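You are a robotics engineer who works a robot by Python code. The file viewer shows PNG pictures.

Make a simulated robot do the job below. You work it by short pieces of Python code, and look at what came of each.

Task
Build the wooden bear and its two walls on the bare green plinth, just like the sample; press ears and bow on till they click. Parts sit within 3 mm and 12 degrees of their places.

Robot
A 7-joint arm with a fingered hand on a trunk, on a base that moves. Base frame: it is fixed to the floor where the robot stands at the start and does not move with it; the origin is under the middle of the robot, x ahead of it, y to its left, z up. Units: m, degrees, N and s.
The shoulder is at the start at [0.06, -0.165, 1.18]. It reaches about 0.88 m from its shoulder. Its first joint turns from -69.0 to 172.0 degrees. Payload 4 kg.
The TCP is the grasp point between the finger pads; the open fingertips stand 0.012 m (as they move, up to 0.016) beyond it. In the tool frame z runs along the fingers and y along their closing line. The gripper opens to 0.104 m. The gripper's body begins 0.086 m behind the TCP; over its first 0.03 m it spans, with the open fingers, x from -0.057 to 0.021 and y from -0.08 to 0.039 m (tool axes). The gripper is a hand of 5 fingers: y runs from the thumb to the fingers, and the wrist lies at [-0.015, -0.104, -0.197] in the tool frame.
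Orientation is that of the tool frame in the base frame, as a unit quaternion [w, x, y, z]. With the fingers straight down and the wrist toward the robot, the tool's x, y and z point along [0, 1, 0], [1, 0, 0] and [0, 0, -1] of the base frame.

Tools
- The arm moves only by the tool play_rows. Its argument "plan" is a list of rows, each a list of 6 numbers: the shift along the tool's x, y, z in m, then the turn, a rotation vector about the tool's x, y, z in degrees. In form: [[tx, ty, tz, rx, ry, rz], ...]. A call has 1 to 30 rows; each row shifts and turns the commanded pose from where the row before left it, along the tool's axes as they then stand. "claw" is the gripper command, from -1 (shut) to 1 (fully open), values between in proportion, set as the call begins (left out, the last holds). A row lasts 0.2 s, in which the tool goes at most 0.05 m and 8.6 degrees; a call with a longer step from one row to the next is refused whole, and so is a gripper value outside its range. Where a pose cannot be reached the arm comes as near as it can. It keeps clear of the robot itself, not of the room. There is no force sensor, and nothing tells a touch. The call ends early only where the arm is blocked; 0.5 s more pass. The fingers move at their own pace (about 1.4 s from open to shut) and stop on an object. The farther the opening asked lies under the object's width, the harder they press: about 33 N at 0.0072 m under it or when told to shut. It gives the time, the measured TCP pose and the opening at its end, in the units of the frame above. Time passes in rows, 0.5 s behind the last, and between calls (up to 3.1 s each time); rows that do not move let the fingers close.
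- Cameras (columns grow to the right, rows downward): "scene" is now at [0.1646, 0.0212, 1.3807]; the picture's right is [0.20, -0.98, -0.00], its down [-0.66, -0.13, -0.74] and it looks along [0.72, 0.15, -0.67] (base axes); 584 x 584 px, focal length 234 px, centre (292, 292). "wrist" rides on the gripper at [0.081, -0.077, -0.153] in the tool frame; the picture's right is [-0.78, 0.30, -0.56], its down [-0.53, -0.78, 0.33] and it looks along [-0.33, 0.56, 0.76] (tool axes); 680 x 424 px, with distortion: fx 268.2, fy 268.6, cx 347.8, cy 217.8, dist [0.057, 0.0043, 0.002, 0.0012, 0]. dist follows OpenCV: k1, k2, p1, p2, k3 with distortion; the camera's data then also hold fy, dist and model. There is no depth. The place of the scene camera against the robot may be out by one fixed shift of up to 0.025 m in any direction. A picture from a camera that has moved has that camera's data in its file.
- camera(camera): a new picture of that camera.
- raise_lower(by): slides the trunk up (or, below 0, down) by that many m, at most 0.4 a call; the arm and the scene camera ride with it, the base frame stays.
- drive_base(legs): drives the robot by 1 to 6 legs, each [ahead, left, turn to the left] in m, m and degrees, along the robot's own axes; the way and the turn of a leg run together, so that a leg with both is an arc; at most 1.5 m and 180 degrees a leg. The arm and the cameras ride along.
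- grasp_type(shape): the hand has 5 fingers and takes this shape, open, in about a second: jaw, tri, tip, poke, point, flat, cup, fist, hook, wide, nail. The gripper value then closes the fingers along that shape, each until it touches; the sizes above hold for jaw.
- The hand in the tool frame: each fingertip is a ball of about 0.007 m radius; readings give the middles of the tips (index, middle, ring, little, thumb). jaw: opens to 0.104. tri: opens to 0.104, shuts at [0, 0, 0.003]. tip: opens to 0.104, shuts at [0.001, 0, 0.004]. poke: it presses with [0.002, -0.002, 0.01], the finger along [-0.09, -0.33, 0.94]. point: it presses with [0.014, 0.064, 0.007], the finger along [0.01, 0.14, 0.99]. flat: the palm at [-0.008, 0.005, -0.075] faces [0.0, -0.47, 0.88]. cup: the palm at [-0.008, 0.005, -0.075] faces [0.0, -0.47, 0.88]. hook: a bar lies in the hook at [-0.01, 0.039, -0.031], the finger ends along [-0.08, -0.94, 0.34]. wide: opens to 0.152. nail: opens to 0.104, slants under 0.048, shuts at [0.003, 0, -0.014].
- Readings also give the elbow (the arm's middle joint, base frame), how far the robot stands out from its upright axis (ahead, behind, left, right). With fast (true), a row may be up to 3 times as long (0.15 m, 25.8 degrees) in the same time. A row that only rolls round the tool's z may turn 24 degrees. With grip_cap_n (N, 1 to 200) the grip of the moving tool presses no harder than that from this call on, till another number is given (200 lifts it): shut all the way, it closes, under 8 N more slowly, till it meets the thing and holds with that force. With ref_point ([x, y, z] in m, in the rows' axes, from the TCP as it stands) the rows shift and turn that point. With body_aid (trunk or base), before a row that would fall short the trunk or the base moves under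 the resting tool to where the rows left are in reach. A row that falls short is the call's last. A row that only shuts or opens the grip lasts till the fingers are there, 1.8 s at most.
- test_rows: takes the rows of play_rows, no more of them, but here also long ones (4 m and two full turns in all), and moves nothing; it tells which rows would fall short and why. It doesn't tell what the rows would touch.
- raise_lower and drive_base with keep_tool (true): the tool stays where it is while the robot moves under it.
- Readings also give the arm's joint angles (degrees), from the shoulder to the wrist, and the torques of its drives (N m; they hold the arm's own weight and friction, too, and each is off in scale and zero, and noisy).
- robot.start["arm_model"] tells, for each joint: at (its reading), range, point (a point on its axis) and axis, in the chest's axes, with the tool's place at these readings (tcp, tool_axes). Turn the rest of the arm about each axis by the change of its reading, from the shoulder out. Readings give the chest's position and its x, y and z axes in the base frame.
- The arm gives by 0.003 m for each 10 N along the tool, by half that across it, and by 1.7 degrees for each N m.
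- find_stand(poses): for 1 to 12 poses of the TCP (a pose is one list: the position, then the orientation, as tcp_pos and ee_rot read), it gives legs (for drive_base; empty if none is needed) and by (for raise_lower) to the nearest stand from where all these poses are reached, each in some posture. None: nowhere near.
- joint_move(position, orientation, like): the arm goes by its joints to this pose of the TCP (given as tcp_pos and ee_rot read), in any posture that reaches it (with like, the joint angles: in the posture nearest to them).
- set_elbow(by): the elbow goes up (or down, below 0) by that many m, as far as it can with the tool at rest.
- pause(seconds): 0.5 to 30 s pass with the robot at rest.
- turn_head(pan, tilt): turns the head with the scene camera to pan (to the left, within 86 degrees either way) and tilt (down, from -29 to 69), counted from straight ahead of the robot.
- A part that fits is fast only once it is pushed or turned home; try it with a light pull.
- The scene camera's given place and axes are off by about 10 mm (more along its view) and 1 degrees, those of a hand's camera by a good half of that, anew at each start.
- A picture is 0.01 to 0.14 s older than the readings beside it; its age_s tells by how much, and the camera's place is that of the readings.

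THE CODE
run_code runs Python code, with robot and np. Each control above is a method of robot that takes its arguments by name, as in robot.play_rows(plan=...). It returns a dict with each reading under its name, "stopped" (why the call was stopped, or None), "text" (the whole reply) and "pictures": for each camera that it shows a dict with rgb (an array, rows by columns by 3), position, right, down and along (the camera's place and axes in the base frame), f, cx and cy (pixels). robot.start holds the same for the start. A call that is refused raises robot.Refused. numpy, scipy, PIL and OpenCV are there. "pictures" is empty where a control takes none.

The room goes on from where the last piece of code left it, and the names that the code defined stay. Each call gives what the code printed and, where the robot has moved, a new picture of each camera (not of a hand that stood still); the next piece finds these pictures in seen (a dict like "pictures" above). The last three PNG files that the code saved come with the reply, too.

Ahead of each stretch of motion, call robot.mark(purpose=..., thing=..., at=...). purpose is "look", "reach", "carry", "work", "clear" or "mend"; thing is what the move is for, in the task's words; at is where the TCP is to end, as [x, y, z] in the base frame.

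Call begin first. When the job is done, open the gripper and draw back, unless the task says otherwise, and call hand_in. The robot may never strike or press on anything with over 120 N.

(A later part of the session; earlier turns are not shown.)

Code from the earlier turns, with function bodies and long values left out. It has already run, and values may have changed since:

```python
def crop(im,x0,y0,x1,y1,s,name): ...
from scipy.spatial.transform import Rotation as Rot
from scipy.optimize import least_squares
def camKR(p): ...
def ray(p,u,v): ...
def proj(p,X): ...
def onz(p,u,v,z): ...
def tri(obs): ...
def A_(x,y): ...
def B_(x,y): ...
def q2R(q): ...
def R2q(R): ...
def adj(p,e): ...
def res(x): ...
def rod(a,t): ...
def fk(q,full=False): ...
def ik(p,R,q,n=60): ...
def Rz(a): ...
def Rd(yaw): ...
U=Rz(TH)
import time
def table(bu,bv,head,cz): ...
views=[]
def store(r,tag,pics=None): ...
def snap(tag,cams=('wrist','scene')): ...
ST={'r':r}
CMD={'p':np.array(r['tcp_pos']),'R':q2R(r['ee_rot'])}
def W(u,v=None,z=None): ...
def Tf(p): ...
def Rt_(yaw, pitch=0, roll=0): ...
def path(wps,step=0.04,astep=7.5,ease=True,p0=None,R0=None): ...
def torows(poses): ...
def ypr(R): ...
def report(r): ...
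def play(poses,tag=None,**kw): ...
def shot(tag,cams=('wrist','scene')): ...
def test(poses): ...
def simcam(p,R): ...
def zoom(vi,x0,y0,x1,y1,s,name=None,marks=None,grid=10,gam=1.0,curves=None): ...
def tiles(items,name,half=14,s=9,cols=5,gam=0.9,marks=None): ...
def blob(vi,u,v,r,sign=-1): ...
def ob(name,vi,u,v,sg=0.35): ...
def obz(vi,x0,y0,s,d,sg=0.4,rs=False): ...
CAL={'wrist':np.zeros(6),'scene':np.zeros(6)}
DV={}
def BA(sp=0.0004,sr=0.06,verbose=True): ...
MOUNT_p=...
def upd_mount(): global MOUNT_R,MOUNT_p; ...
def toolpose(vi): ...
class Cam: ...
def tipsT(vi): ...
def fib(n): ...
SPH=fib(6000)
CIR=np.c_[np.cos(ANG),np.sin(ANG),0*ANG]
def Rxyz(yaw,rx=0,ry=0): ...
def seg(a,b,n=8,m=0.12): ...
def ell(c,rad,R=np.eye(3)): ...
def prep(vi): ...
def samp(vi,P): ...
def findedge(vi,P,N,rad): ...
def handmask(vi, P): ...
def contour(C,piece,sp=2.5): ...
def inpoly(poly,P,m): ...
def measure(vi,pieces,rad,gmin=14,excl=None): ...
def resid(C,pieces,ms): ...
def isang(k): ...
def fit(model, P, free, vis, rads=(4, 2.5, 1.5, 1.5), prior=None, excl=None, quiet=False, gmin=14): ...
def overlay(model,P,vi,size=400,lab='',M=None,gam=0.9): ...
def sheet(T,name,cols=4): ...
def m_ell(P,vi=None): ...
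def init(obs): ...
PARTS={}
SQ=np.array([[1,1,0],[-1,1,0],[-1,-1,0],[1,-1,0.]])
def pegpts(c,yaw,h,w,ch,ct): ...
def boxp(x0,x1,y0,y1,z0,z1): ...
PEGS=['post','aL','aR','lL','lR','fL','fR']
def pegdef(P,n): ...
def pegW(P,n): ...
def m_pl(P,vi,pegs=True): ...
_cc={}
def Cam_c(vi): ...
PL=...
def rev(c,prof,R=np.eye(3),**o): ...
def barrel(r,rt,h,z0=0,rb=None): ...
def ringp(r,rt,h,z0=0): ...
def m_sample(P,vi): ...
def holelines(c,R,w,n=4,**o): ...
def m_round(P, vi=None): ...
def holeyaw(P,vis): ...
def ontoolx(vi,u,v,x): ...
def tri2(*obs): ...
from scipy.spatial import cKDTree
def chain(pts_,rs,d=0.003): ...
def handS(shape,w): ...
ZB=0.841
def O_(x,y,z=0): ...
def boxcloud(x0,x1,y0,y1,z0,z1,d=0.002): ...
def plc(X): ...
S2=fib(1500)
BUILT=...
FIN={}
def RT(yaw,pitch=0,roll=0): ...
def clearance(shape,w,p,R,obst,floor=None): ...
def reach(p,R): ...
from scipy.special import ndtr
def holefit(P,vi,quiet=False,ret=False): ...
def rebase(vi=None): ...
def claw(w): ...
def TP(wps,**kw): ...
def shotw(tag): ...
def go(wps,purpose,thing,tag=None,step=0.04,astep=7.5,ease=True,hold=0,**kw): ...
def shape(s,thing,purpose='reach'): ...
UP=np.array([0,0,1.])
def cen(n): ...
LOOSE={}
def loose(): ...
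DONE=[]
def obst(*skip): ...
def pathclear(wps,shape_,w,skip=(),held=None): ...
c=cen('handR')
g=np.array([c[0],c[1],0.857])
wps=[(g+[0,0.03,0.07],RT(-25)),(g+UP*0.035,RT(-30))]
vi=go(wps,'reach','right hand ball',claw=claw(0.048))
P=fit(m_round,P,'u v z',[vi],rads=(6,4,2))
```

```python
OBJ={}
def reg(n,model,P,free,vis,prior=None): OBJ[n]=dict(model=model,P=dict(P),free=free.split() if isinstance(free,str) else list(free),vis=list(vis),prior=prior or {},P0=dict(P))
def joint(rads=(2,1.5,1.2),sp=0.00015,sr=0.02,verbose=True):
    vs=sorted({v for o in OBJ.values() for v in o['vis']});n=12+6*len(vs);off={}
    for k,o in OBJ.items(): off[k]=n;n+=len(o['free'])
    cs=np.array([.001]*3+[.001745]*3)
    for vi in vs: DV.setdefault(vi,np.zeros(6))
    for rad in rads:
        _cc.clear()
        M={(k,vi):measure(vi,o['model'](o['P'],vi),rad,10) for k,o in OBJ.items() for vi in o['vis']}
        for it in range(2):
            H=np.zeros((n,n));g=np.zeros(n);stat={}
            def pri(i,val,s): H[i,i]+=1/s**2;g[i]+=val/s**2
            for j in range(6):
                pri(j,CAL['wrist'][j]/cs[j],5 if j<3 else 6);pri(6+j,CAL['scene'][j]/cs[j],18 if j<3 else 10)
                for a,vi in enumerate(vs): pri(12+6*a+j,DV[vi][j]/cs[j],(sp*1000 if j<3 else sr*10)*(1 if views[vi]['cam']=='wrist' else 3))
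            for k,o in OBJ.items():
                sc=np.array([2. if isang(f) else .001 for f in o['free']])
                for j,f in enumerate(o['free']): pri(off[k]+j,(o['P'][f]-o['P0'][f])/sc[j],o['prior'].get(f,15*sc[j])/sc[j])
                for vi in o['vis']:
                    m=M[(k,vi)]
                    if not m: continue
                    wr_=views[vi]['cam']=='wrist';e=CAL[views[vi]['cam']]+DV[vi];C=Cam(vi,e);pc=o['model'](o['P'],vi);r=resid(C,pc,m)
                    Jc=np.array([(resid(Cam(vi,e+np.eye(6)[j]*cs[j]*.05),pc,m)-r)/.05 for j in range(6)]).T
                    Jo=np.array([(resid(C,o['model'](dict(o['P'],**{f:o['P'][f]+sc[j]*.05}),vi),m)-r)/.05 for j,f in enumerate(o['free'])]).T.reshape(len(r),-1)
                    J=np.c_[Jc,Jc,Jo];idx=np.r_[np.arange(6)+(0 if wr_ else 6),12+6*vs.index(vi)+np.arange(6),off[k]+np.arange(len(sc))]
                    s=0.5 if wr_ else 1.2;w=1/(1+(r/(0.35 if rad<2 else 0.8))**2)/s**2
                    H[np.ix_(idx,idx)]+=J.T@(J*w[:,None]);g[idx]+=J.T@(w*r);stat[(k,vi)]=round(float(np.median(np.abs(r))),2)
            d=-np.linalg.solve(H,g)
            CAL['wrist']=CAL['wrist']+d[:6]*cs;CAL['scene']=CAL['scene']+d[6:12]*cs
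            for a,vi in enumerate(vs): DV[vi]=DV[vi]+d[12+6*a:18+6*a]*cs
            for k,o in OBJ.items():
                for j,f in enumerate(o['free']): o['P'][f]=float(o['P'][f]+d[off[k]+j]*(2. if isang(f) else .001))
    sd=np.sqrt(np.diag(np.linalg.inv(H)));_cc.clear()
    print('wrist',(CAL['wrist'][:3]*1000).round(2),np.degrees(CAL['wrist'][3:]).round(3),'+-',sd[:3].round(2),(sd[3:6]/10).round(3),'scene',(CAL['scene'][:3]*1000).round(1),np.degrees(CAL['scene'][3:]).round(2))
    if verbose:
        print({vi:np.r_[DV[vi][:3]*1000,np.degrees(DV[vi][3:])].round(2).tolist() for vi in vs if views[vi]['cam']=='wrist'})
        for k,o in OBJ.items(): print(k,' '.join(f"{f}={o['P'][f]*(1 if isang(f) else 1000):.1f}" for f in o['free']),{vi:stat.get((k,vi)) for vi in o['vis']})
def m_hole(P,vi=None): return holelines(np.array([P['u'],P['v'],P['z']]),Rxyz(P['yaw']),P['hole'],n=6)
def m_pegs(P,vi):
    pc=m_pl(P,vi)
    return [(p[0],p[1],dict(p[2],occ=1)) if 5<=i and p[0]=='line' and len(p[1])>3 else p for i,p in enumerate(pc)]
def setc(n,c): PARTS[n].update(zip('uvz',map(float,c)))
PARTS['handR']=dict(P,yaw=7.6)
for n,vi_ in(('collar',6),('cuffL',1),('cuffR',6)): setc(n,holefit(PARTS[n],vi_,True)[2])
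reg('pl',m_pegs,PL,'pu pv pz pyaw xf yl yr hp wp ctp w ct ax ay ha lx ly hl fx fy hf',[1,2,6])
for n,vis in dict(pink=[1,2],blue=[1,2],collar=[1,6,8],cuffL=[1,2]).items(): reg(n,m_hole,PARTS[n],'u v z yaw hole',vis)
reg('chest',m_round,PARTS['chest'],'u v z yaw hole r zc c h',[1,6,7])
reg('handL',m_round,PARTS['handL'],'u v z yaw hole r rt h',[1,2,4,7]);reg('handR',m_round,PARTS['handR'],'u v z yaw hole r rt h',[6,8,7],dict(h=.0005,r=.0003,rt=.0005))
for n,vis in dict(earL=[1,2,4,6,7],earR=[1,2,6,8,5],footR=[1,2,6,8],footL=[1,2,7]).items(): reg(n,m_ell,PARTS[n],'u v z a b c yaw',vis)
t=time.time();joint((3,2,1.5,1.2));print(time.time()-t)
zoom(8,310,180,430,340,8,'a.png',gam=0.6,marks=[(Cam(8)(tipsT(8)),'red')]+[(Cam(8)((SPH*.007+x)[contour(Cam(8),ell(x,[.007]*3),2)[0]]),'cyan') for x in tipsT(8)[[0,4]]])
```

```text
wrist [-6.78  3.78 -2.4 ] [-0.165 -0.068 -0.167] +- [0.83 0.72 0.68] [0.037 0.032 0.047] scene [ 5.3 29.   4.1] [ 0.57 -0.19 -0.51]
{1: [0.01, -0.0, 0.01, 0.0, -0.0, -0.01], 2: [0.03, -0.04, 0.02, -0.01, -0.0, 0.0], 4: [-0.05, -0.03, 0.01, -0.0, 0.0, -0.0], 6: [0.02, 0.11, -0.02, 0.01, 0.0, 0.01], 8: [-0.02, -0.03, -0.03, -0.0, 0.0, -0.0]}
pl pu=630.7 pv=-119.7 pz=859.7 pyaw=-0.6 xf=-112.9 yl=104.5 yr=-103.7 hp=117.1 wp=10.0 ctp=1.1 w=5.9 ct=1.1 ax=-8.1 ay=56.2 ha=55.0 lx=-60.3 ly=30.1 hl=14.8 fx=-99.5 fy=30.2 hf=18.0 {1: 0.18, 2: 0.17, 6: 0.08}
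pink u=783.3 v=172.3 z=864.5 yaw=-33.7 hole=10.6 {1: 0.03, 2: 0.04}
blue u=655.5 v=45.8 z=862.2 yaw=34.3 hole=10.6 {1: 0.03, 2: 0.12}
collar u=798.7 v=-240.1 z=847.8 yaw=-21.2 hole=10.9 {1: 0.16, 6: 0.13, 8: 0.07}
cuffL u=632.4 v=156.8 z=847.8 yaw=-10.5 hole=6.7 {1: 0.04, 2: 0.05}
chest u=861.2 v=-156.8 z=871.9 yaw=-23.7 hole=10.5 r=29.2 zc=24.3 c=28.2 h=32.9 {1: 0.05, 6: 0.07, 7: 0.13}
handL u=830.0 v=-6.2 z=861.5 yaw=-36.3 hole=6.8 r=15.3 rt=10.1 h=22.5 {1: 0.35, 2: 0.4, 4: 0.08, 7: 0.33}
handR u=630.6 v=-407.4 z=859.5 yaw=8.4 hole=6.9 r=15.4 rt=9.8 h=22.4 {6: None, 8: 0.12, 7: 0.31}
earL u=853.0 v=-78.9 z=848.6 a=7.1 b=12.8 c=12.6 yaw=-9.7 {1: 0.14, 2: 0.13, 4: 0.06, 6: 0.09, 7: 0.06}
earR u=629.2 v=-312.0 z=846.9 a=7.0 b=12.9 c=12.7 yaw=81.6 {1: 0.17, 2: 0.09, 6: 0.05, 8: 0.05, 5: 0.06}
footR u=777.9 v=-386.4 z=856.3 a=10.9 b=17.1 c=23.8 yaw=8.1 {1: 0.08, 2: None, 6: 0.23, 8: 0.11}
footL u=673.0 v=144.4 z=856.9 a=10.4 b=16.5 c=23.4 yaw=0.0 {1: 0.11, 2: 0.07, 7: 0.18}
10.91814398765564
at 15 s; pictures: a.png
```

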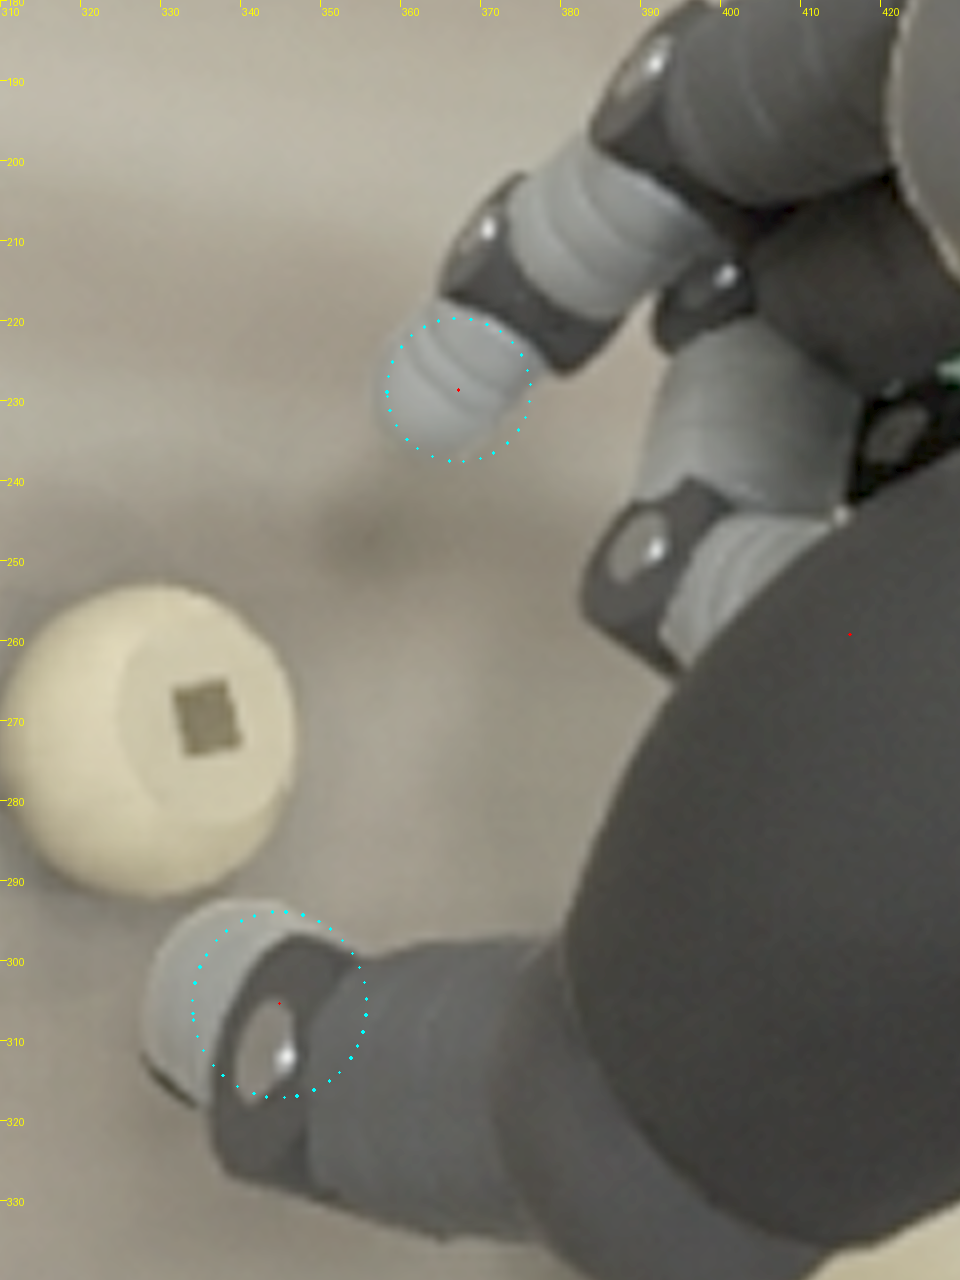

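```python
import inspect
TIPOBS=[(8,0,364.5,228),(8,4,340.5,305),(6,0,365.8,196),(6,1,381.5,208),(6,4,326.5,353.5)]
def joint(rads=(2,1.5,1.2),sp=0.00015,sr=0.02,verbose=True,tipsd=2.0):
    vs=sorted({v for o in OBJ.values() for v in o['vis']});n=12+6*len(vs);off={}
    for k,o in OBJ.items(): off[k]=n;n+=len(o['free'])
    cs=np.array([.001]*3+[.001745]*3)
    for vi in vs: DV.setdefault(vi,np.zeros(6))
    for rad in rads:
        _cc.clear()
        M={(k,vi):measure(vi,o['model'](o['P'],vi),rad,10) for k,o in OBJ.items() for vi in o['vis']}
        for it in range(2):
            H=np.zeros((n,n));g=np.zeros(n);stat={}
            def pri(i,val,s): H[i,i]+=1/s**2;g[i]+=val/s**2
            for j in range(6):
                pri(j,CAL['wrist'][j]/cs[j],5 if j<3 else 6);pri(6+j,CAL['scene'][j]/cs[j],18 if j<3 else 10)
                for a,vi in enumerate(vs): pri(12+6*a+j,DV[vi][j]/cs[j],(sp*1000 if j<3 else sr*10)*(1 if views[vi]['cam']=='wrist' else 3))
            ft=lambda e:np.concatenate([Cam(vi,e)(tipsT(vi)[i])[0]-[u,v] for vi,i,u,v in TIPOBS])/tipsd
            rt=ft(CAL['wrist']);Jt=np.array([(ft(CAL['wrist']+np.eye(6)[j]*cs[j]*.05)-rt)/.05 for j in range(6)]).T;H[:6,:6]+=Jt.T@Jt;g[:6]+=Jt.T@rt
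            for k,o in OBJ.items():
                sc=np.array([2. if isang(f) else .001 for f in o['free']])
                for j,f in enumerate(o['free']): pri(off[k]+j,(o['P'][f]-o['P0'][f])/sc[j],o['prior'].get(f,15*sc[j])/sc[j])
                for vi in o['vis']:
                    m=M[(k,vi)]
                    if not m: continue
                    wr_=views[vi]['cam']=='wrist';e=CAL[views[vi]['cam']]+DV[vi];C=Cam(vi,e);pc=o['model'](o['P'],vi);r=resid(C,pc,m)
                    Jc=np.array([(resid(Cam(vi,e+np.eye(6)[j]*cs[j]*.05),pc,m)-r)/.05 for j in range(6)]).T
                    Jo=np.array([(resid(C,o['model'](dict(o['P'],**{f:o['P'][f]+sc[j]*.05}),vi),m)-r)/.05 for j,f in enumerate(o['free'])]).T.reshape(len(r),-1)
                    J=np.c_[Jc,Jc,Jo];idx=np.r_[np.arange(6)+(0 if wr_ else 6),12+6*vs.index(vi)+np.arange(6),off[k]+np.arange(len(sc))]
                    s=0.5 if wr_ else 1.2;w=1/(1+(r/(0.35 if rad<2 else 0.8))**2)/s**2
                    H[np.ix_(idx,idx)]+=J.T@(J*w[:,None]);g[idx]+=J.T@(w*r);stat[(k,vi)]=round(float(np.median(np.abs(r))),2)
            d=-np.linalg.solve(H,g)
            CAL['wrist']=CAL['wrist']+d[:6]*cs;CAL['scene']=CAL['scene']+d[6:12]*cs
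            for a,vi in enumerate(vs): DV[vi]=DV[vi]+d[12+6*a:18+6*a]*cs
            for k,o in OBJ.items():
                for j,f in enumerate(o['free']): o['P'][f]=float(o['P'][f]+d[off[k]+j]*(2. if isang(f) else .001))
    sd=np.sqrt(np.diag(np.linalg.inv(H)));_cc.clear()
    print('wrist',(CAL['wrist'][:3]*1000).round(2),np.degrees(CAL['wrist'][3:]).round(3),'+-',sd[:3].round(2),(sd[3:6]/10).round(3),'scene',(CAL['scene'][:3]*1000).round(1),np.degrees(CAL['scene'][3:]).round(2),'tips px',(rt*tipsd).round(1))
    if verbose:
        print({vi:np.r_[DV[vi][:3]*1000,np.degrees(DV[vi][3:])].round(2).tolist() for vi in vs if views[vi]['cam']=='wrist'})
        for k,o in OBJ.items(): print(k,' '.join(f"{f}={o['P'][f]*(1 if isang(f) else 1000):.1f}" for f in o['free']),{vi:stat.get((k,vi)) for vi in o['vis']})
def sync():
    old=O_(0,0);PL.update(OBJ['pl']['P']);d=O_(0,0)-old
    for D in(BUILT,FIN):
        for k in D: D[k]=D[k]+d
    for n,P in PARTS.items():
        if n in DONE: continue
        if n in OBJ: P.update(OBJ[n]['P'])
        else: setc(n,cen(n)+d)
    global ZB;ZB+=d[2];print('shift',d*1000,'ZB',ZB)
joint((1.5,1.2),verbose=False);sync()
print(cen('handR'),cen('handL'),cen('pink'),cen('blue'),cen('collar'),cen('cuffL'))
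def closeon(g,R,thing,cap=12):
    L=[(W(g),U@R)] if np.linalg.norm(W(g)-CMD['p'])>0.0005 else []
    robot.mark(purpose='reach',thing=thing,at=[float(x) for x in W(g)])
    rows=torows(L)+[[0.]*6]*2 if L else [[0.]*6]
    r=robot.play_rows(plan=rows,claw=-1,grip_cap_n=cap)
    if L: CMD['p'],CMD['R']=L[-1]
    ST['r']=r;report(r);print(r['fingertips'][0],r['fingertips'][1],r['fingertips'][4]);return shotw(thing+' gripped')
g=cen('handR')+UP*(-0.0112+0.0033);Rg=RT(-24)
vi=go([(g+UP*0.012,Rg),(g,Rg)],'reach','right hand ball',step=0.02)
P=fit(m_round,PARTS['handR'],'u v z',[vi],rads=(2,1.5),prior=dict(z=.0005));holefit(P,vi);I1=overlay(m_round,P,vi,500,M=fit.M)
vi=closeon(g,Rg,'right hand ball')
P=fit(m_round,PARTS['handR'],'u v z rx ry'.split()[:3],[vi],rads=(3,2,1.5),prior=dict(z=.0005));holefit(P,vi);sheet([I1,overlay(m_round,P,vi,500,M=fit.M)],'a.png')
```

```text
wrist [-5.45  3.45 -3.23] [-0.14  -0.071 -0.158] +- [0.51 0.51 0.54] [0.036 0.03  0.041] scene [ 5.4 28.2  3.1] [ 0.57 -0.23 -0.51] tips px [ 1.   1.   2.3  0.4  1.1  0.7 -0.2  0.   0.9 -1.3]
shift [-1.8642  0.879  -1.9989] ZB 0.8390010837786449
[ 0.6304 -0.408   0.8609] [ 0.8298 -0.007   0.8628] [0.7832 0.1716 0.8659] [0.6554 0.0451 0.8637] [ 0.7984 -0.2407  0.8493] [0.6323 0.1562 0.8492]
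t 15.6 stopped None | tcp(table) [ 0.6302 -0.4067  0.8516] ypr [-24.35   0.24  -0.08] | meas-cmd mm [-0.2  1.3 -1.4] deg [-0.17 -0.19 -0.35] | w 0.0486 q [66.2, 88.4, -98.9, 109.2, -146.2, 42.3, -102.0]
view 9 right hand ball wrist
   cam-tcp [ 0.6319 -0.4076  0.8517] [-24.28   0.43   0.04] err mm [ 1.5  0.4 -1.3] deg [-0.14 -0.4  -0.28]
  u=630.3(0.1) v=-407.2(0.3) z=862.8(0.4) | med px {9: (0.17, 66)}
  hole v9: du=-0.01 dv=0.14 yaw=7.1(0.4) size=6.75 blur=0.46 rms=3.9 n=339
t 16.7 stopped None | tcp(table) [ 0.6307 -0.408   0.8545] ypr [-23.87  -0.24  -0.08] | meas-cmd mm [0.3 0.1 1.5] deg [0.03 0.25 0.13] | w 0.0304 q [66.5, 88.8, -98.6, 109.1, -144.4, 42.0, -104.2]
[0.0, 0.0209, 0.0038] [-0.0084, -0.0047, -0.0467] [-0.0003, -0.0229, 0.0027]
view 10 right hand ball gripped wrist
   cam-tcp [ 0.631  -0.4086  0.8526] [-23.71  -0.16  -0.08] err mm [ 0.6 -0.6 -0.5] deg [-0.01  0.18  0.29]
  u=631.0(0.1) v=-407.1(0.3) z=861.0(0.4) | med px {10: (0.16, 46)}
  hole v10: du=-0.14 dv=0.15 yaw=6.6(0.5) size=6.86 blur=0.41 rms=4.7 n=320
at 17 s; pictures: scene, wrist, a.png
```

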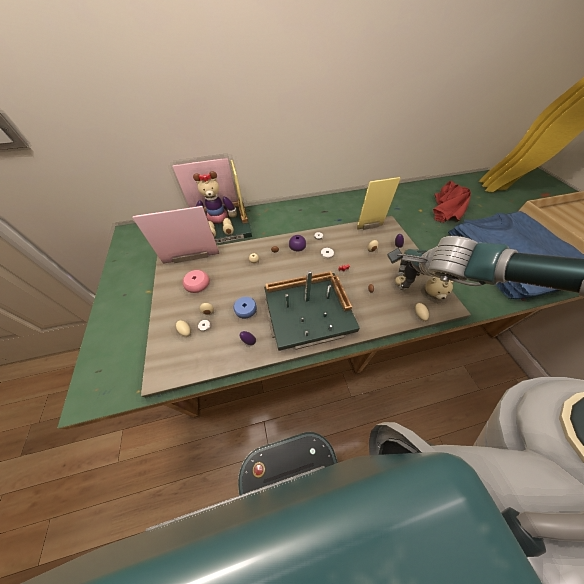

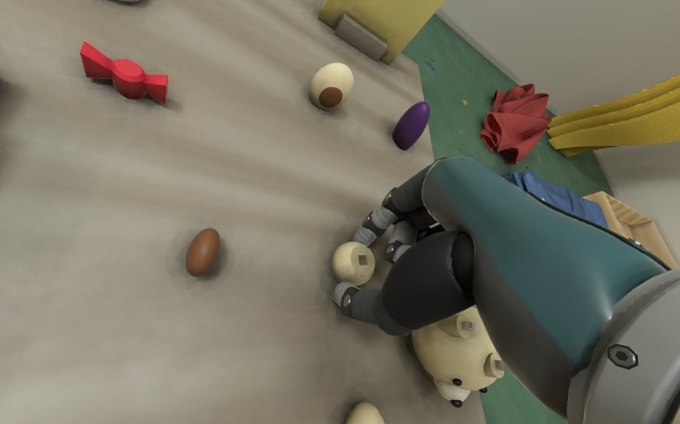

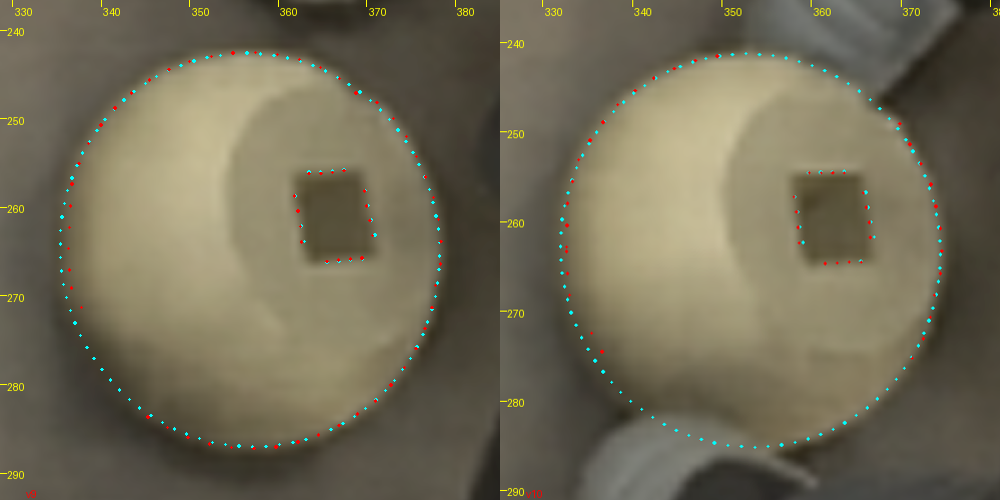

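```python
def findedge(vi,P,N,rad):
    s=np.arange(-rad-2.75,rad+2.76,0.25);Tn=np.c_[-N[:,1],N[:,0]]
    Q=P[:,None,:]+s[None,:,None]*N[:,None,:]
    c=(samp(vi,Q)*2+samp(vi,Q+0.8*Tn[:,None,:])+samp(vi,Q-0.8*Tn[:,None,:]))/4
    d=c[:,4:]-c[:,:-4];lum=d.mean(2,keepdims=True);d=lum+2.5*(d-lum);g0=np.linalg.norm(d,axis=2)
    a,b=d[:,:-14],d[:,14:];m=d[:,7:-7];base=np.where(a*b>0,np.sign(a)*np.maximum(np.minimum(abs(a),abs(b)),0.35*abs(a+b)),0)
    g=np.linalg.norm(m-base,axis=2);ss=s[9:-9]
    w=g*np.exp(-0.5*(ss/(rad*0.9))**2);w[:,:2]=0;w[:,-2:]=0
    k=w.argmax(1);out=np.zeros(len(P));G=np.zeros(len(P))
    for i in range(len(P)):
        j=k[i]
        while 0<j<len(ss)-1 and (g[i,j+1]>g[i,j] or g[i,j-1]>g[i,j]): j+=1 if g[i,j+1]>g[i,j-1] else -1
        if j<=0 or j>=len(ss)-1: continue
        a_,b_=max(0,j-4),min(len(ss),j+5);ww=np.clip(g[i,a_:b_]-0.6*g[i,j],0,None)
        if ww.sum()>0: out[i]=(ww*ss[a_:b_]).sum()/ww.sum();G[i]=g[i,j]
    return out,G
def PR(P): return Rxyz(0,P.get('rx',0),P.get('ry',0))@Rxyz(P['yaw'])
def Pc(P): return np.array([P['u'],P['v'],P['z']])
def setpose(P,c,R):
    e=Rot.from_matrix(R).as_euler('XYZ',degrees=True);return dict(P,u=c[0],v=c[1],z=c[2],rx=e[0],ry=e[1],yaw=e[2])
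H={}
def hold(name,model,P,vi,bot):
    p,R=toolpose(vi);H.update(name=name,model=model,P=dict(P),c=R.T@(Pc(P)-p),R=R.T@PR(P),bot=np.array(bot))
    print('   in hand: origin',(H['c']*1000).round(1),'mouth',((H['c']+H['R']@H['bot'])*1000).round(1))
def heldP(vi):
    p,R=toolpose(vi);return setpose(H['P'],p+R@H['c'],R@H['R'])
def toolfor(mouth,yaw):
    Rp=Rxyz(yaw);R=Rp@H['R'].T
    return np.array(mouth)-Rp@H['bot']-R@H['c'],R
def mouthnow(vi):
    P=heldP(vi);return Pc(P)+PR(P)@H['bot'],P
def m_plocc(P,vi):
    pc=m_pegs(P,vi)
    pc+=[('hull',FIN[n][::3],dict(occ=1)) for n in DONE if n in FIN]
    if H: pc+=[(k[0],k[1],dict(occ=1)) for k in H['model'](heldP(vi),vi) if k[0]=='hull']
    return pc
def plfit(vi):
    Q=fit(m_plocc,PL,'pu pv pz',[vi],rads=(2.5,1.5),prior=dict(pz=.0007),gmin=10);print('   plinth shift mm',((np.array([Q['pu'],Q['pv'],Q['pz']])-O_(0,0))*1000).round(2));return Q
def both(P,Q,vi,name='a.png',model=None,half=70,size=900,extra=()):
    C=Cam(vi);pp=[]
    for col,pcs in(('cyan',(model or H['model'])(P,vi)),('yellow',m_pegs(Q,vi))):
        for pc in pcs:
            if (len(pc)>2 and pc[2].get('occ')) or ((pc[1]-C.c)@C.R[2]).min()<0.03: continue
            i0,i1,f,N,_=contour(C,pc,2);pp.append((C(pc[1][i0]*(1-f[:,None])+pc[1][i1]*f[:,None]),col))
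    c=C(Pc(P))[0]+[-15,8];zoom(vi,c[0]-half,c[1]-half*.75,c[0]+half,c[1]+half*.75,size/2/half,name,marks=pp+list(extra),gam=0.8)
P=fit(m_round,dict(PARTS['handR'],yaw=6.8),'u v z',[10],rads=(3,2,1.5),prior=dict(z=.0005))
hold('handR',m_round,P,10,[0,0,-P['h']]);DONE.append('_')
top,py=pegW(PL,'aR');ph,Rh=toolfor(top+UP*0.008,py);print(ph,ypr(U@Rh))
p0,R0=toolpose(10)
wps=[(p0+UP*0.03,R0),(p0*0.75+ph*0.25+UP*0.07,R0),(ph+[0,-0.02,0.028],Rh),(ph+UP*0.015,Rh),(ph,Rh)]
pathclear(wps,'tip',0.03,['handR'],held=np.array([[0,0,.003,.015]]))
vi=go(wps,'carry','right hand ball',step=0.035)
P=fit(m_round,heldP(vi),'u v z',[vi],rads=(3,2,1.5),prior=dict(z=.0005));print((Pc(P)-Pc(heldP(vi)))*1000);holefit(P,vi)
Q=plfit(vi);both(P,Q,vi)
print('mouth-peg mm',(Pc(P)+PR(P)@H['bot']-pegW(Q,'aR')[0])*1000)
```

```text
u=630.5(0.2) v=-405.8(0.4) z=862.5(0.5) | med px {10: (0.09, 48)}
   in hand: origin [ 2.3 -1.6 -9.9] mouth [ 2.3 -1.5 12.5]
[ 0.6222 -0.1794  0.9366] [-31.0886  -0.1608  -0.0787]
clearance (np.float64(0.0023), 'aR', array([ 0.622, -0.179,  0.937]))
t 19.3 stopped None | tcp(table) [ 0.6218 -0.1803  0.9394] ypr [-31.16  -0.33   0.14] | meas-cmd mm [-0.4 -0.9  2.8] deg [ 0.28  0.03 -0.07] | w 0.0271 q [72.0, 64.8, -90.3, 133.5, -143.0, 91.6, -76.7]
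view 11 right hand ball wrist
   cam-tcp [ 0.6217 -0.1816  0.9389] [-31.01  -0.22   0.09] err mm [-0.5 -2.2  2.2] deg [ 0.18 -0.04  0.08]
  u=621.3(0.1) v=-176.6(0.4) z=950.2(0.5) | med px {11: (0.11, 43)}
[-0.2135  2.2021  1.4063]
  hole v11: du=-0.00 dv=-0.01 yaw=0.0(0.3) size=6.73 blur=0.39 rms=4.1 n=307
  pu=630.1(0.0) pv=-121.2(0.0) pz=861.6(0.1) | med px {11: (0.17, 252)}
   plinth shift mm [-0.56 -0.74  0.41]
mouth-peg mm [-0.1378  0.7465 11.2232]
at 19 s; pictures: scene, wrist, a.png
```

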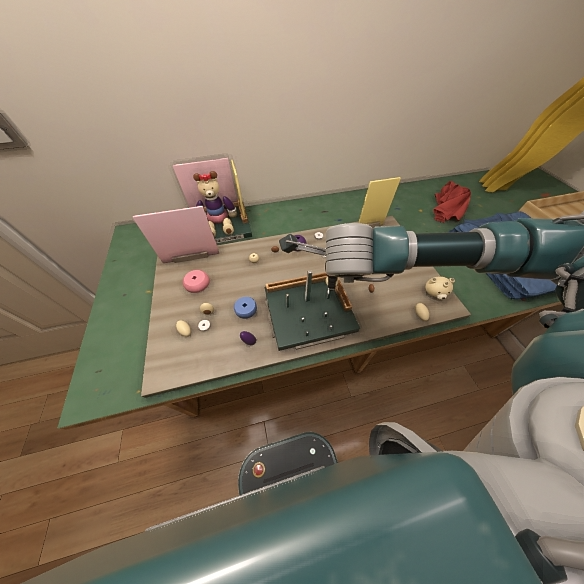

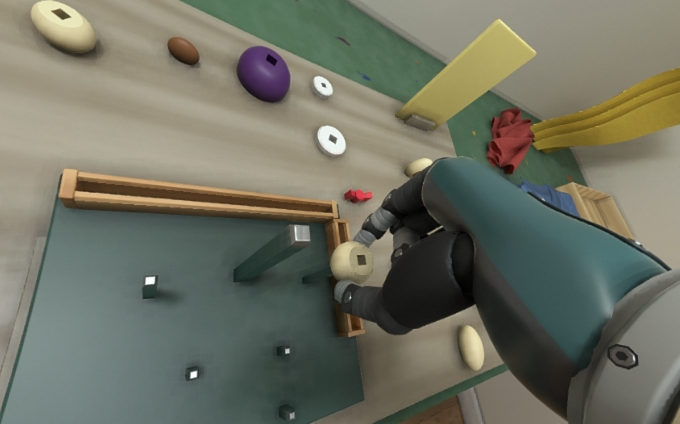

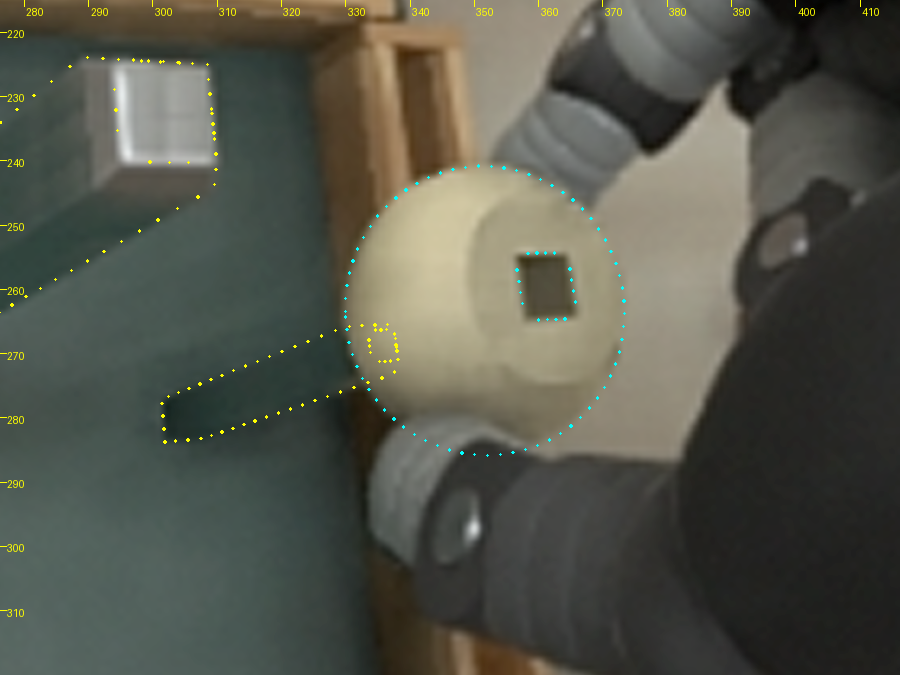

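```python
OBJ['pl']['vis']+=[11]
for n in('handL','earL','chest','collar'): OBJ[n]['vis']+=[11]
OBJ['handR']['vis']=[8,9,7];OBJ['handR']['prior']={};OBJ['handL']['vis']=[1,4,11,7]
OBJ['earR']['vis']+=[9,10];OBJ['footR']['vis']=[1,6,8,9,10]
reg('cuffR',m_hole,PARTS['cuffR'],'u v z yaw hole',[1,6,11])
def m_pegs(P,vi):
    pc=m_pl(P,vi)
    pc=[(p[0],p[1],dict(p[2],occ=1)) if 5<=i and p[0]=='line' and len(p[1])>3 else p for i,p in enumerate(pc)]
    return pc+OCC.get(vi,[])
OCC={11:[(k[0],k[1],dict(occ=1)) for k in m_round(P) if k[0]=='hull']}
OBJ['pl']['model']=m_pegs
joint((2,1.5,1.2));sync()
```

```text
wrist [-5.76  3.48 -3.76] [-0.116 -0.109 -0.147] +- [0.48 0.38 0.5 ] [0.028 0.026 0.033] scene [ 5.8 27.7  3.5] [ 0.6  -0.21 -0.45] tips px [ 1.2  0.8  2.6 -0.1  1.3  0.6 -0.  -0.1  1.3 -2. ]
{1: [0.12, -0.06, 0.08, -0.0, -0.01, -0.02], 2: [0.06, -0.01, 0.03, -0.01, -0.0, 0.01], 4: [-0.04, -0.13, -0.02, -0.01, 0.0, -0.01], 6: [0.06, 0.24, -0.03, 0.01, 0.01, 0.03], 8: [-0.06, -0.09, -0.03, -0.0, 0.0, -0.01], 9: [-0.29, 0.13, 0.05, 0.01, 0.02, 0.01], 10: [0.32, 0.07, -0.09, -0.0, -0.02, -0.0], 11: [-0.23, -0.13, -0.0, 0.0, 0.01, -0.01]}
pl pu=629.9 pv=-120.5 pz=862.1 pyaw=-0.6 xf=-112.6 yl=104.3 yr=-103.5 hp=116.9 wp=9.9 ctp=1.1 w=5.8 ct=1.1 ax=-8.0 ay=56.0 ha=54.9 lx=-60.0 ly=30.0 hl=14.3 fx=-99.1 fy=30.0 hf=17.3 {1: 0.2, 2: 0.17, 6: 0.11, 11: 0.12}
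pink u=782.9 v=171.6 z=865.9 yaw=-33.3 hole=10.6 {1: 0.07, 2: 0.09}
blue u=654.9 v=45.1 z=864.0 yaw=34.1 hole=10.6 {1: 0.04, 2: 0.15}
collar u=797.4 v=-240.5 z=850.3 yaw=-21.0 hole=10.8 {1: 0.25, 6: 0.13, 8: 0.11, 11: 0.11}
cuffL u=631.9 v=156.2 z=849.2 yaw=-9.9 hole=6.7 {1: 0.04, 2: 0.08}
chest u=860.2 v=-157.5 z=873.8 yaw=-22.2 hole=10.4 r=29.2 zc=24.2 c=28.2 h=32.7 {1: 0.09, 6: 0.08, 7: 0.12, 11: 0.08}
handL u=829.2 v=-6.9 z=863.4 yaw=-36.3 hole=6.8 r=15.4 rt=10.1 h=22.7 {1: 0.26, 4: 0.08, 11: 0.11, 7: 0.23}
handR u=629.9 v=-406.7 z=862.5 yaw=8.2 hole=6.8 r=15.5 rt=10.0 h=22.4 {8: 0.08, 9: 0.1, 7: 0.19}
earL u=852.1 v=-79.5 z=850.3 a=7.0 b=12.7 c=12.4 yaw=-9.5 {1: 0.1, 2: 0.13, 4: 0.06, 6: 0.08, 7: 0.04, 11: 0.09}
earR u=628.6 v=-312.0 z=850.1 a=7.0 b=12.8 c=12.6 yaw=81.7 {1: 0.07, 2: 0.12, 6: 0.17, 8: 0.07, 5: 0.07, 9: 0.05, 10: 0.09}
footR u=776.5 v=-385.8 z=859.4 a=11.5 b=17.6 c=22.9 yaw=15.8 {1: 0.16, 6: 0.26, 8: 0.18, 9: 0.2, 10: 0.24}
footL u=672.7 v=143.6 z=858.3 a=10.7 b=16.8 c=23.0 yaw=-2.0 {1: 0.09, 2: 0.08, 7: 0.2}
cuffR u=881.7 v=-238.6 z=850.8 yaw=2.6 hole=6.5 {1: 0.25, 6: 0.14, 11: 0.08}
shift [-0.7101 -0.0271  0.8689] ZB 0.8398699725609752
at 19 s; pictures: none, as the robot has not moved
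```

```python
PL.update(wp=.010,w=.0059,ax=-.008,ay=.056,lx=-.060,ly=.030,fx=-.099,fy=.030,hp=.117,ha=.055)
for n in('handL','handR'): PARTS[n].update(z=.863,h=.0228,r=.0155,rt=.010,hole=.00685)
P=fit(m_round,dict(PARTS['handR'],yaw=7),'u v',[10],rads=(3,2,1.5));hold('handR',m_round,P,10,[0,0,-P['h']])
def refit(vi,free='u v',rads=(2.5,1.5,1.2),prior=None,hole=True,**kw):
    P0=heldP(vi);P=fit(H['model'],P0,free,[vi],rads=rads,prior=prior,**kw)
    if hole and 'hole' in P: P['yaw']=holefit(P,vi)[0]
    print('   slip mm',((Pc(P)-Pc(P0))*1000).round(2),'deg',[round(P[k]-P0[k],1) for k in('rx','ry','yaw')]);hold(H['name'],H['model'],P,vi,H['bot']);return P
def status(vi,top,py):
    m,P=mouthnow(vi);print('>> mouth-target mm',((m-top)*1000).round(2),'tilt',round(P['rx'],1),round(P['ry'],1),'yaw err',round((P['yaw']-py+45)%90-45,1));return m-top
P=refit(11,'u v rx ry',prior=dict(rx=2,ry=2));Q=plfit(11);top,py=pegW(Q,'aR');status(11,top,py)
```

```text
u=630.1(0.0) v=-405.8(0.1) | med px {10: (0.12, 49)}
   in hand: origin [  2.2  -2.  -10.4] mouth [ 2.2 -1.9 12.4]
  u=621.4(0.1) v=-176.8(0.1) rx=-0.1(0.5) ry=-0.3(0.5) | med px {11: (0.07, 42)}
  hole v11: du=0.00 dv=0.04 yaw=0.0(0.3) size=6.77 blur=0.39 rms=4.1 n=302
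   slip mm [0.29 1.84 0.  ] deg [np.float64(-0.2), np.float64(-0.2), np.float64(0.3)]
   in hand: origin [  3.9  -2.7 -10.4] mouth [ 3.9 -2.5 12.4]
  pu=629.9(0.0) pv=-120.5(0.0) pz=862.1(0.1) | med px {11: (0.12, 254)}
   plinth shift mm [-0.04 -0.02 -0.02]
>> mouth-target mm [ 0.22 -0.47  9.42] tilt -0.1 -0.3 yaw err 0.6
at 19 s; pictures: none, as the robot has not moved
```

```python
for vi in(9,10,11): print(vi,views[vi]['r']['width'],views[vi]['r']['fingertips'][0],views[vi]['r']['fingertips'][4],views[vi]['p']['age_s'])
sheet([zoom(vi,320,215,400,315,7,gam=0.7,marks=[(Cam(vi)(tipsT(vi)[[0,4]]),'red')]) for vi in(10,11)],'a.png')
```

```text
9 0.0486 [-0.0004, 0.0311, 0.0039] [0.0004, -0.0326, 0.0024] 0.031
10 0.0304 [0.0, 0.0209, 0.0038] [-0.0003, -0.0229, 0.0027] 0.028
11 0.0271 [0.0002, 0.0182, 0.0028] [-0.0002, -0.0223, 0.0029] 0.038
at 19 s; pictures: a.png
```

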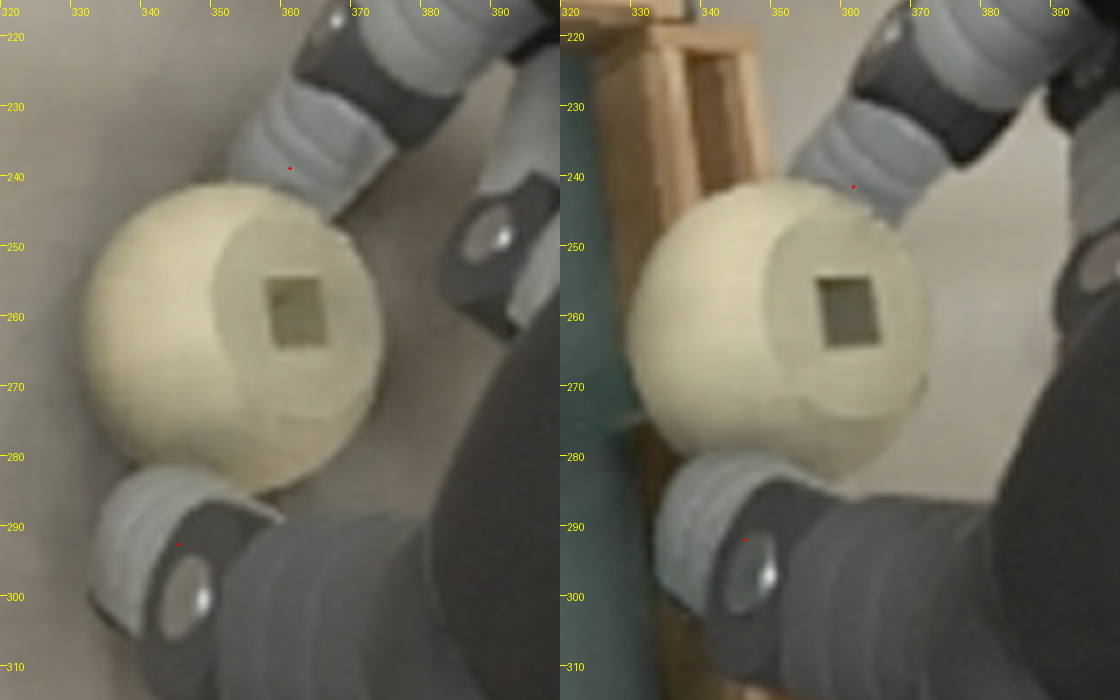

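```python
def aim(top,py,dz,thing,free='u v',step=0.008,purpose='carry',via=None,**kw):
    wps=[toolfor(top+UP*d,py) for d in ([via] if via is not None else [])+[dz]]
    vi=go(wps,purpose,thing,step=step,ease=False,hold=0);refit(vi,free,**kw);return vi,status(vi,top,py)
vi,e=aim(top,py,0.0025,'right hand ball')
if np.hypot(*e[:2])<0.0009:
    vi,e=aim(top,py,-0.006,'right hand ball',step=0.005)
print(ST['r']['joint torques']);both(heldP(vi),Q,vi)
```

```text
t 19.9 stopped None | tcp(table) [ 0.6224 -0.1806  0.933 ] ypr [-31.65  -0.41   0.06] | meas-cmd mm [0.9 0.5 1.1] deg [ 0.   -0.08 -0.01] | w 0.0271 q [71.2, 64.5, -90.7, 133.1, -143.8, 91.6, -75.7]
view 12 right hand ball wrist
   cam-tcp [ 0.6221 -0.1809  0.9316] [-31.7   -0.4    0.18] err mm [ 0.7  0.2 -0.3] deg [ 0.11 -0.15 -0.07]
  u=621.8(0.0) v=-176.5(0.1) | med px {12: (0.06, 41)}
  hole v12: du=0.01 dv=-0.01 yaw=-0.8(0.3) size=6.78 blur=0.40 rms=3.9 n=305
   slip mm [-0.12 -0.26  0.  ] deg [np.float64(0.0), np.float64(0.0), np.float64(-0.1)]
   in hand: origin [  3.7  -2.7 -10.4] mouth [ 3.7 -2.5 12.4]
>> mouth-target mm [ 0.61 -0.04  2.16] tilt 0.1 -0.2 yaw err -0.2
t 20.6 stopped None | tcp(table) [ 0.6208 -0.1787  0.9229] ypr [-31.65  -0.41   0.06] | meas-cmd mm [-0.7  2.2 -0.5] deg [ 0.   -0.08 -0.15] | w 0.0271 q [70.2, 64.1, -91.3, 132.6, -145.1, 91.1, -75.1]
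view 13 right hand ball wrist
   cam-tcp [ 0.6206 -0.1801  0.922 ] [-31.73  -0.36   0.09] err mm [-1.   0.8 -1.5] deg [ 0.01 -0.14 -0.23]
  u=620.3(0.0) v=-175.7(0.1) | med px {13: (0.11, 40)}
  hole v13: du=0.01 dv=-0.03 yaw=-0.5(0.3) size=6.78 blur=0.40 rms=3.9 n=305
   slip mm [ 0.05 -0.03  0.  ] deg [np.float64(0.0), np.float64(0.0), np.float64(0.3)]
   in hand: origin [  3.7  -2.6 -10.4] mouth [ 3.7 -2.4 12.4]
>> mouth-target mm [-0.9   0.76 -7.47] tilt 0.0 -0.1 yaw err 0.1
[10.26, 3.03, 5.51, 2.2, -0.79, 0.05, 0.05]
at 21 s; pictures: scene, wrist, a.png
```

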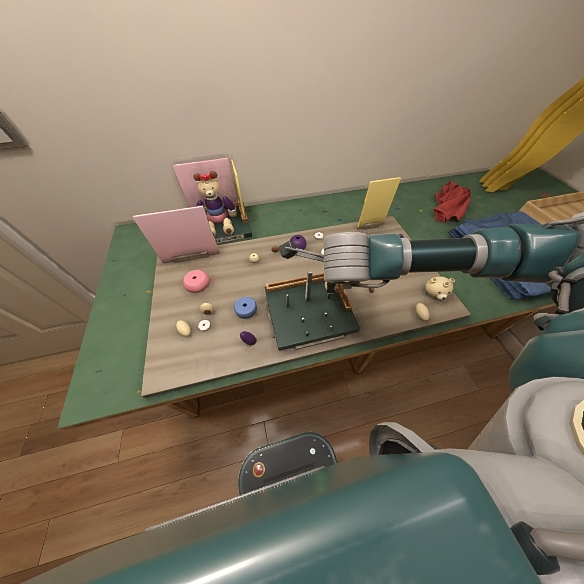

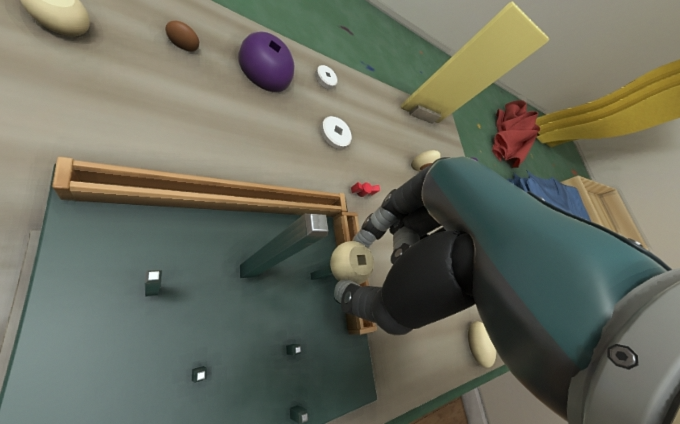

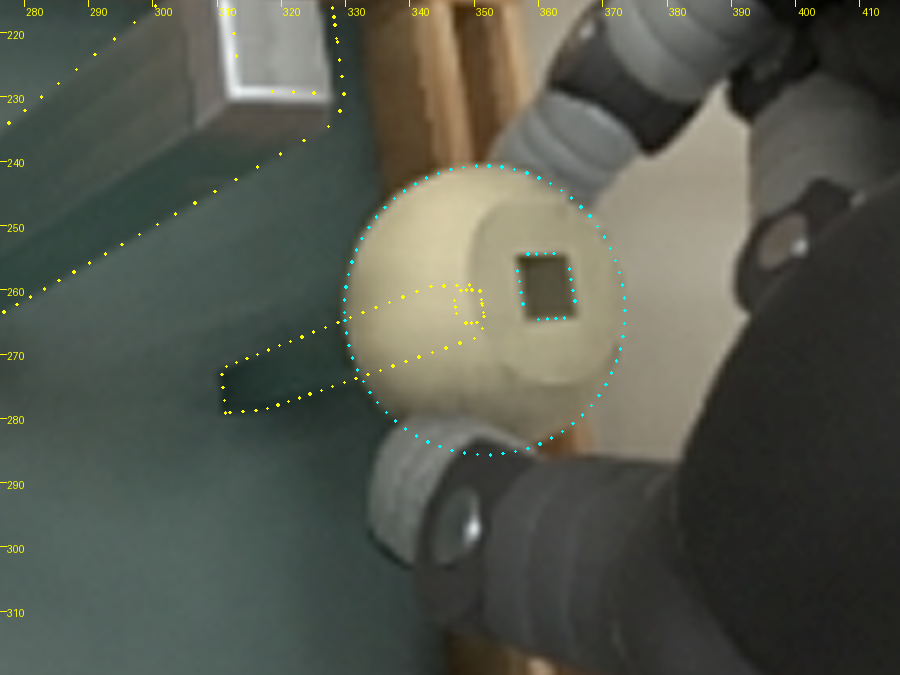

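```python
def seat(top,py,zseat,thing,step=0.015,free='u v',**kw):
    return aim(top,py,zseat-top[2],thing,free=free,step=step,**kw)
def release(w,thing):
    robot.mark(purpose='clear',thing=thing,at=[float(x) for x in CMD['p']])
    r=robot.play_rows(plan=[[0.]*6],claw=claw(w));ST['r']=r;report(r)
    n=H['name'];vi=shotw(thing+' released');ST['last']=dict(H);H.clear();DONE.append(n);return vi
vi,e=seat(top,py,PL['pz']+0.0012,'right hand ball')
assert abs(e[2]+PL['ha'])<0.004
Pl=heldP(vi);vi=release(0.044,'right hand ball')
Pl=fit(m_round,dict(Pl,z=PL['pz']+.0228),'u v',[vi]);print((Pc(Pl)-top)*1000);I1=overlay(m_round,Pl,vi,500)
p0,R0=toolpose(vi);c=cen('cuffR');g=np.array([c[0],c[1],.851]);Rg=RT(-27)
wps=[(p0+UP*0.06,R0),(p0+[0.04,-0.02,0.085],R0),(g+[-0.04,0,0.07],Rg),(g+UP*0.035,Rg),(g+UP*0.018,Rg)]
pathclear(wps,'tip',0.044,['handR','aR'])
vi=go(wps,'reach','right cuff')
PARTS['cuffR'].update(z=.850,h=.010,r=.0147,hole=.0068)
y,_,c=holefit(PARTS['cuffR'],vi);setc('cuffR',c);PARTS['cuffR']['yaw']=y;print(c)
sheet([I1,overlay(m_round,PARTS['cuffR'],vi,500)],'a.png')
```

```text
t 21.7 stopped None | tcp(table) [ 0.6208 -0.1814  0.8778] ypr [-31.81  -0.62  -0.52] | meas-cmd mm [-0.7 -0.5  2.1] deg [-0.38  0.4   0.02] | w 0.0276 q [65.2, 62.4, -94.2, 128.7, -151.4, 87.3, -72.9]
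view 14 right hand ball wrist
   cam-tcp [ 0.6213 -0.1807  0.8776] [-31.7   -0.44  -0.34] err mm [-0.2  0.2  1.9] deg [-0.32  0.16  0.14]
  u=621.5(0.1) v=-175.4(0.1) | med px {14: (0.12, 40)}
  hole v14: du=0.04 dv=-0.58 yaw=-1.4(0.6) size=7.83 blur=0.11 rms=8.8 n=299
   slip mm [0.39 0.75 0.  ] deg [np.float64(0.0), np.float64(0.0), np.float64(-0.9)]
   in hand: origin [  4.5  -2.7 -10.4] mouth [ 4.5 -2.5 12.4]
>> mouth-target mm [  0.17   0.88 -51.87] tilt -0.3 0.2 yaw err -0.8
t 23.4 stopped None | tcp(table) [ 0.6209 -0.1813  0.8771] ypr [-31.81  -0.62  -0.52] | meas-cmd mm [-0.5 -0.6 -0.5] deg [-0.06  0.25 -0.11] | w 0.0451 q [65.2, 62.4, -94.3, 128.6, -151.5, 87.3, -72.9]
view 15 right hand ball released wrist
   cam-tcp [ 0.6208 -0.183   0.8775] [-31.77  -0.45  -0.33] err mm [-0.6 -2.3 -0.1] deg [ 0.02 -0.   -0.08]
  u=622.1(0.1) v=-177.7(0.1) | med px {15: (0.19, 61)}
[  0.8057  -1.2943 -32.176 ]
clearance (np.float64(0.002), 'slotS', array([ 0.621, -0.183,  0.882]))
t 26.3 stopped None | tcp(table) [ 0.8829 -0.236   0.8665] ypr [-27.11  -0.08  -0.08] | meas-cmd mm [ 1.2  2.6 -2.5] deg [-0.04  0.11 -0.11] | w 0.0451 q [72.8, 40.9, -89.5, 68.9, -134.8, 58.7, -108.4]
view 16 right cuff wrist
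   cam-tcp [ 0.8828 -0.2378  0.8655] [-26.94  -0.1   -0.08] err mm [ 1.1  0.8 -3.5] deg [-0.03  0.13  0.06]
  hole v16: du=0.50 dv=-1.36 yaw=9.0(0.4) size=6.73 blur=0.40 rms=4.9 n=282
[ 0.8822 -0.24    0.85  ]
at 26 s; pictures: scene, wrist, a.png
```

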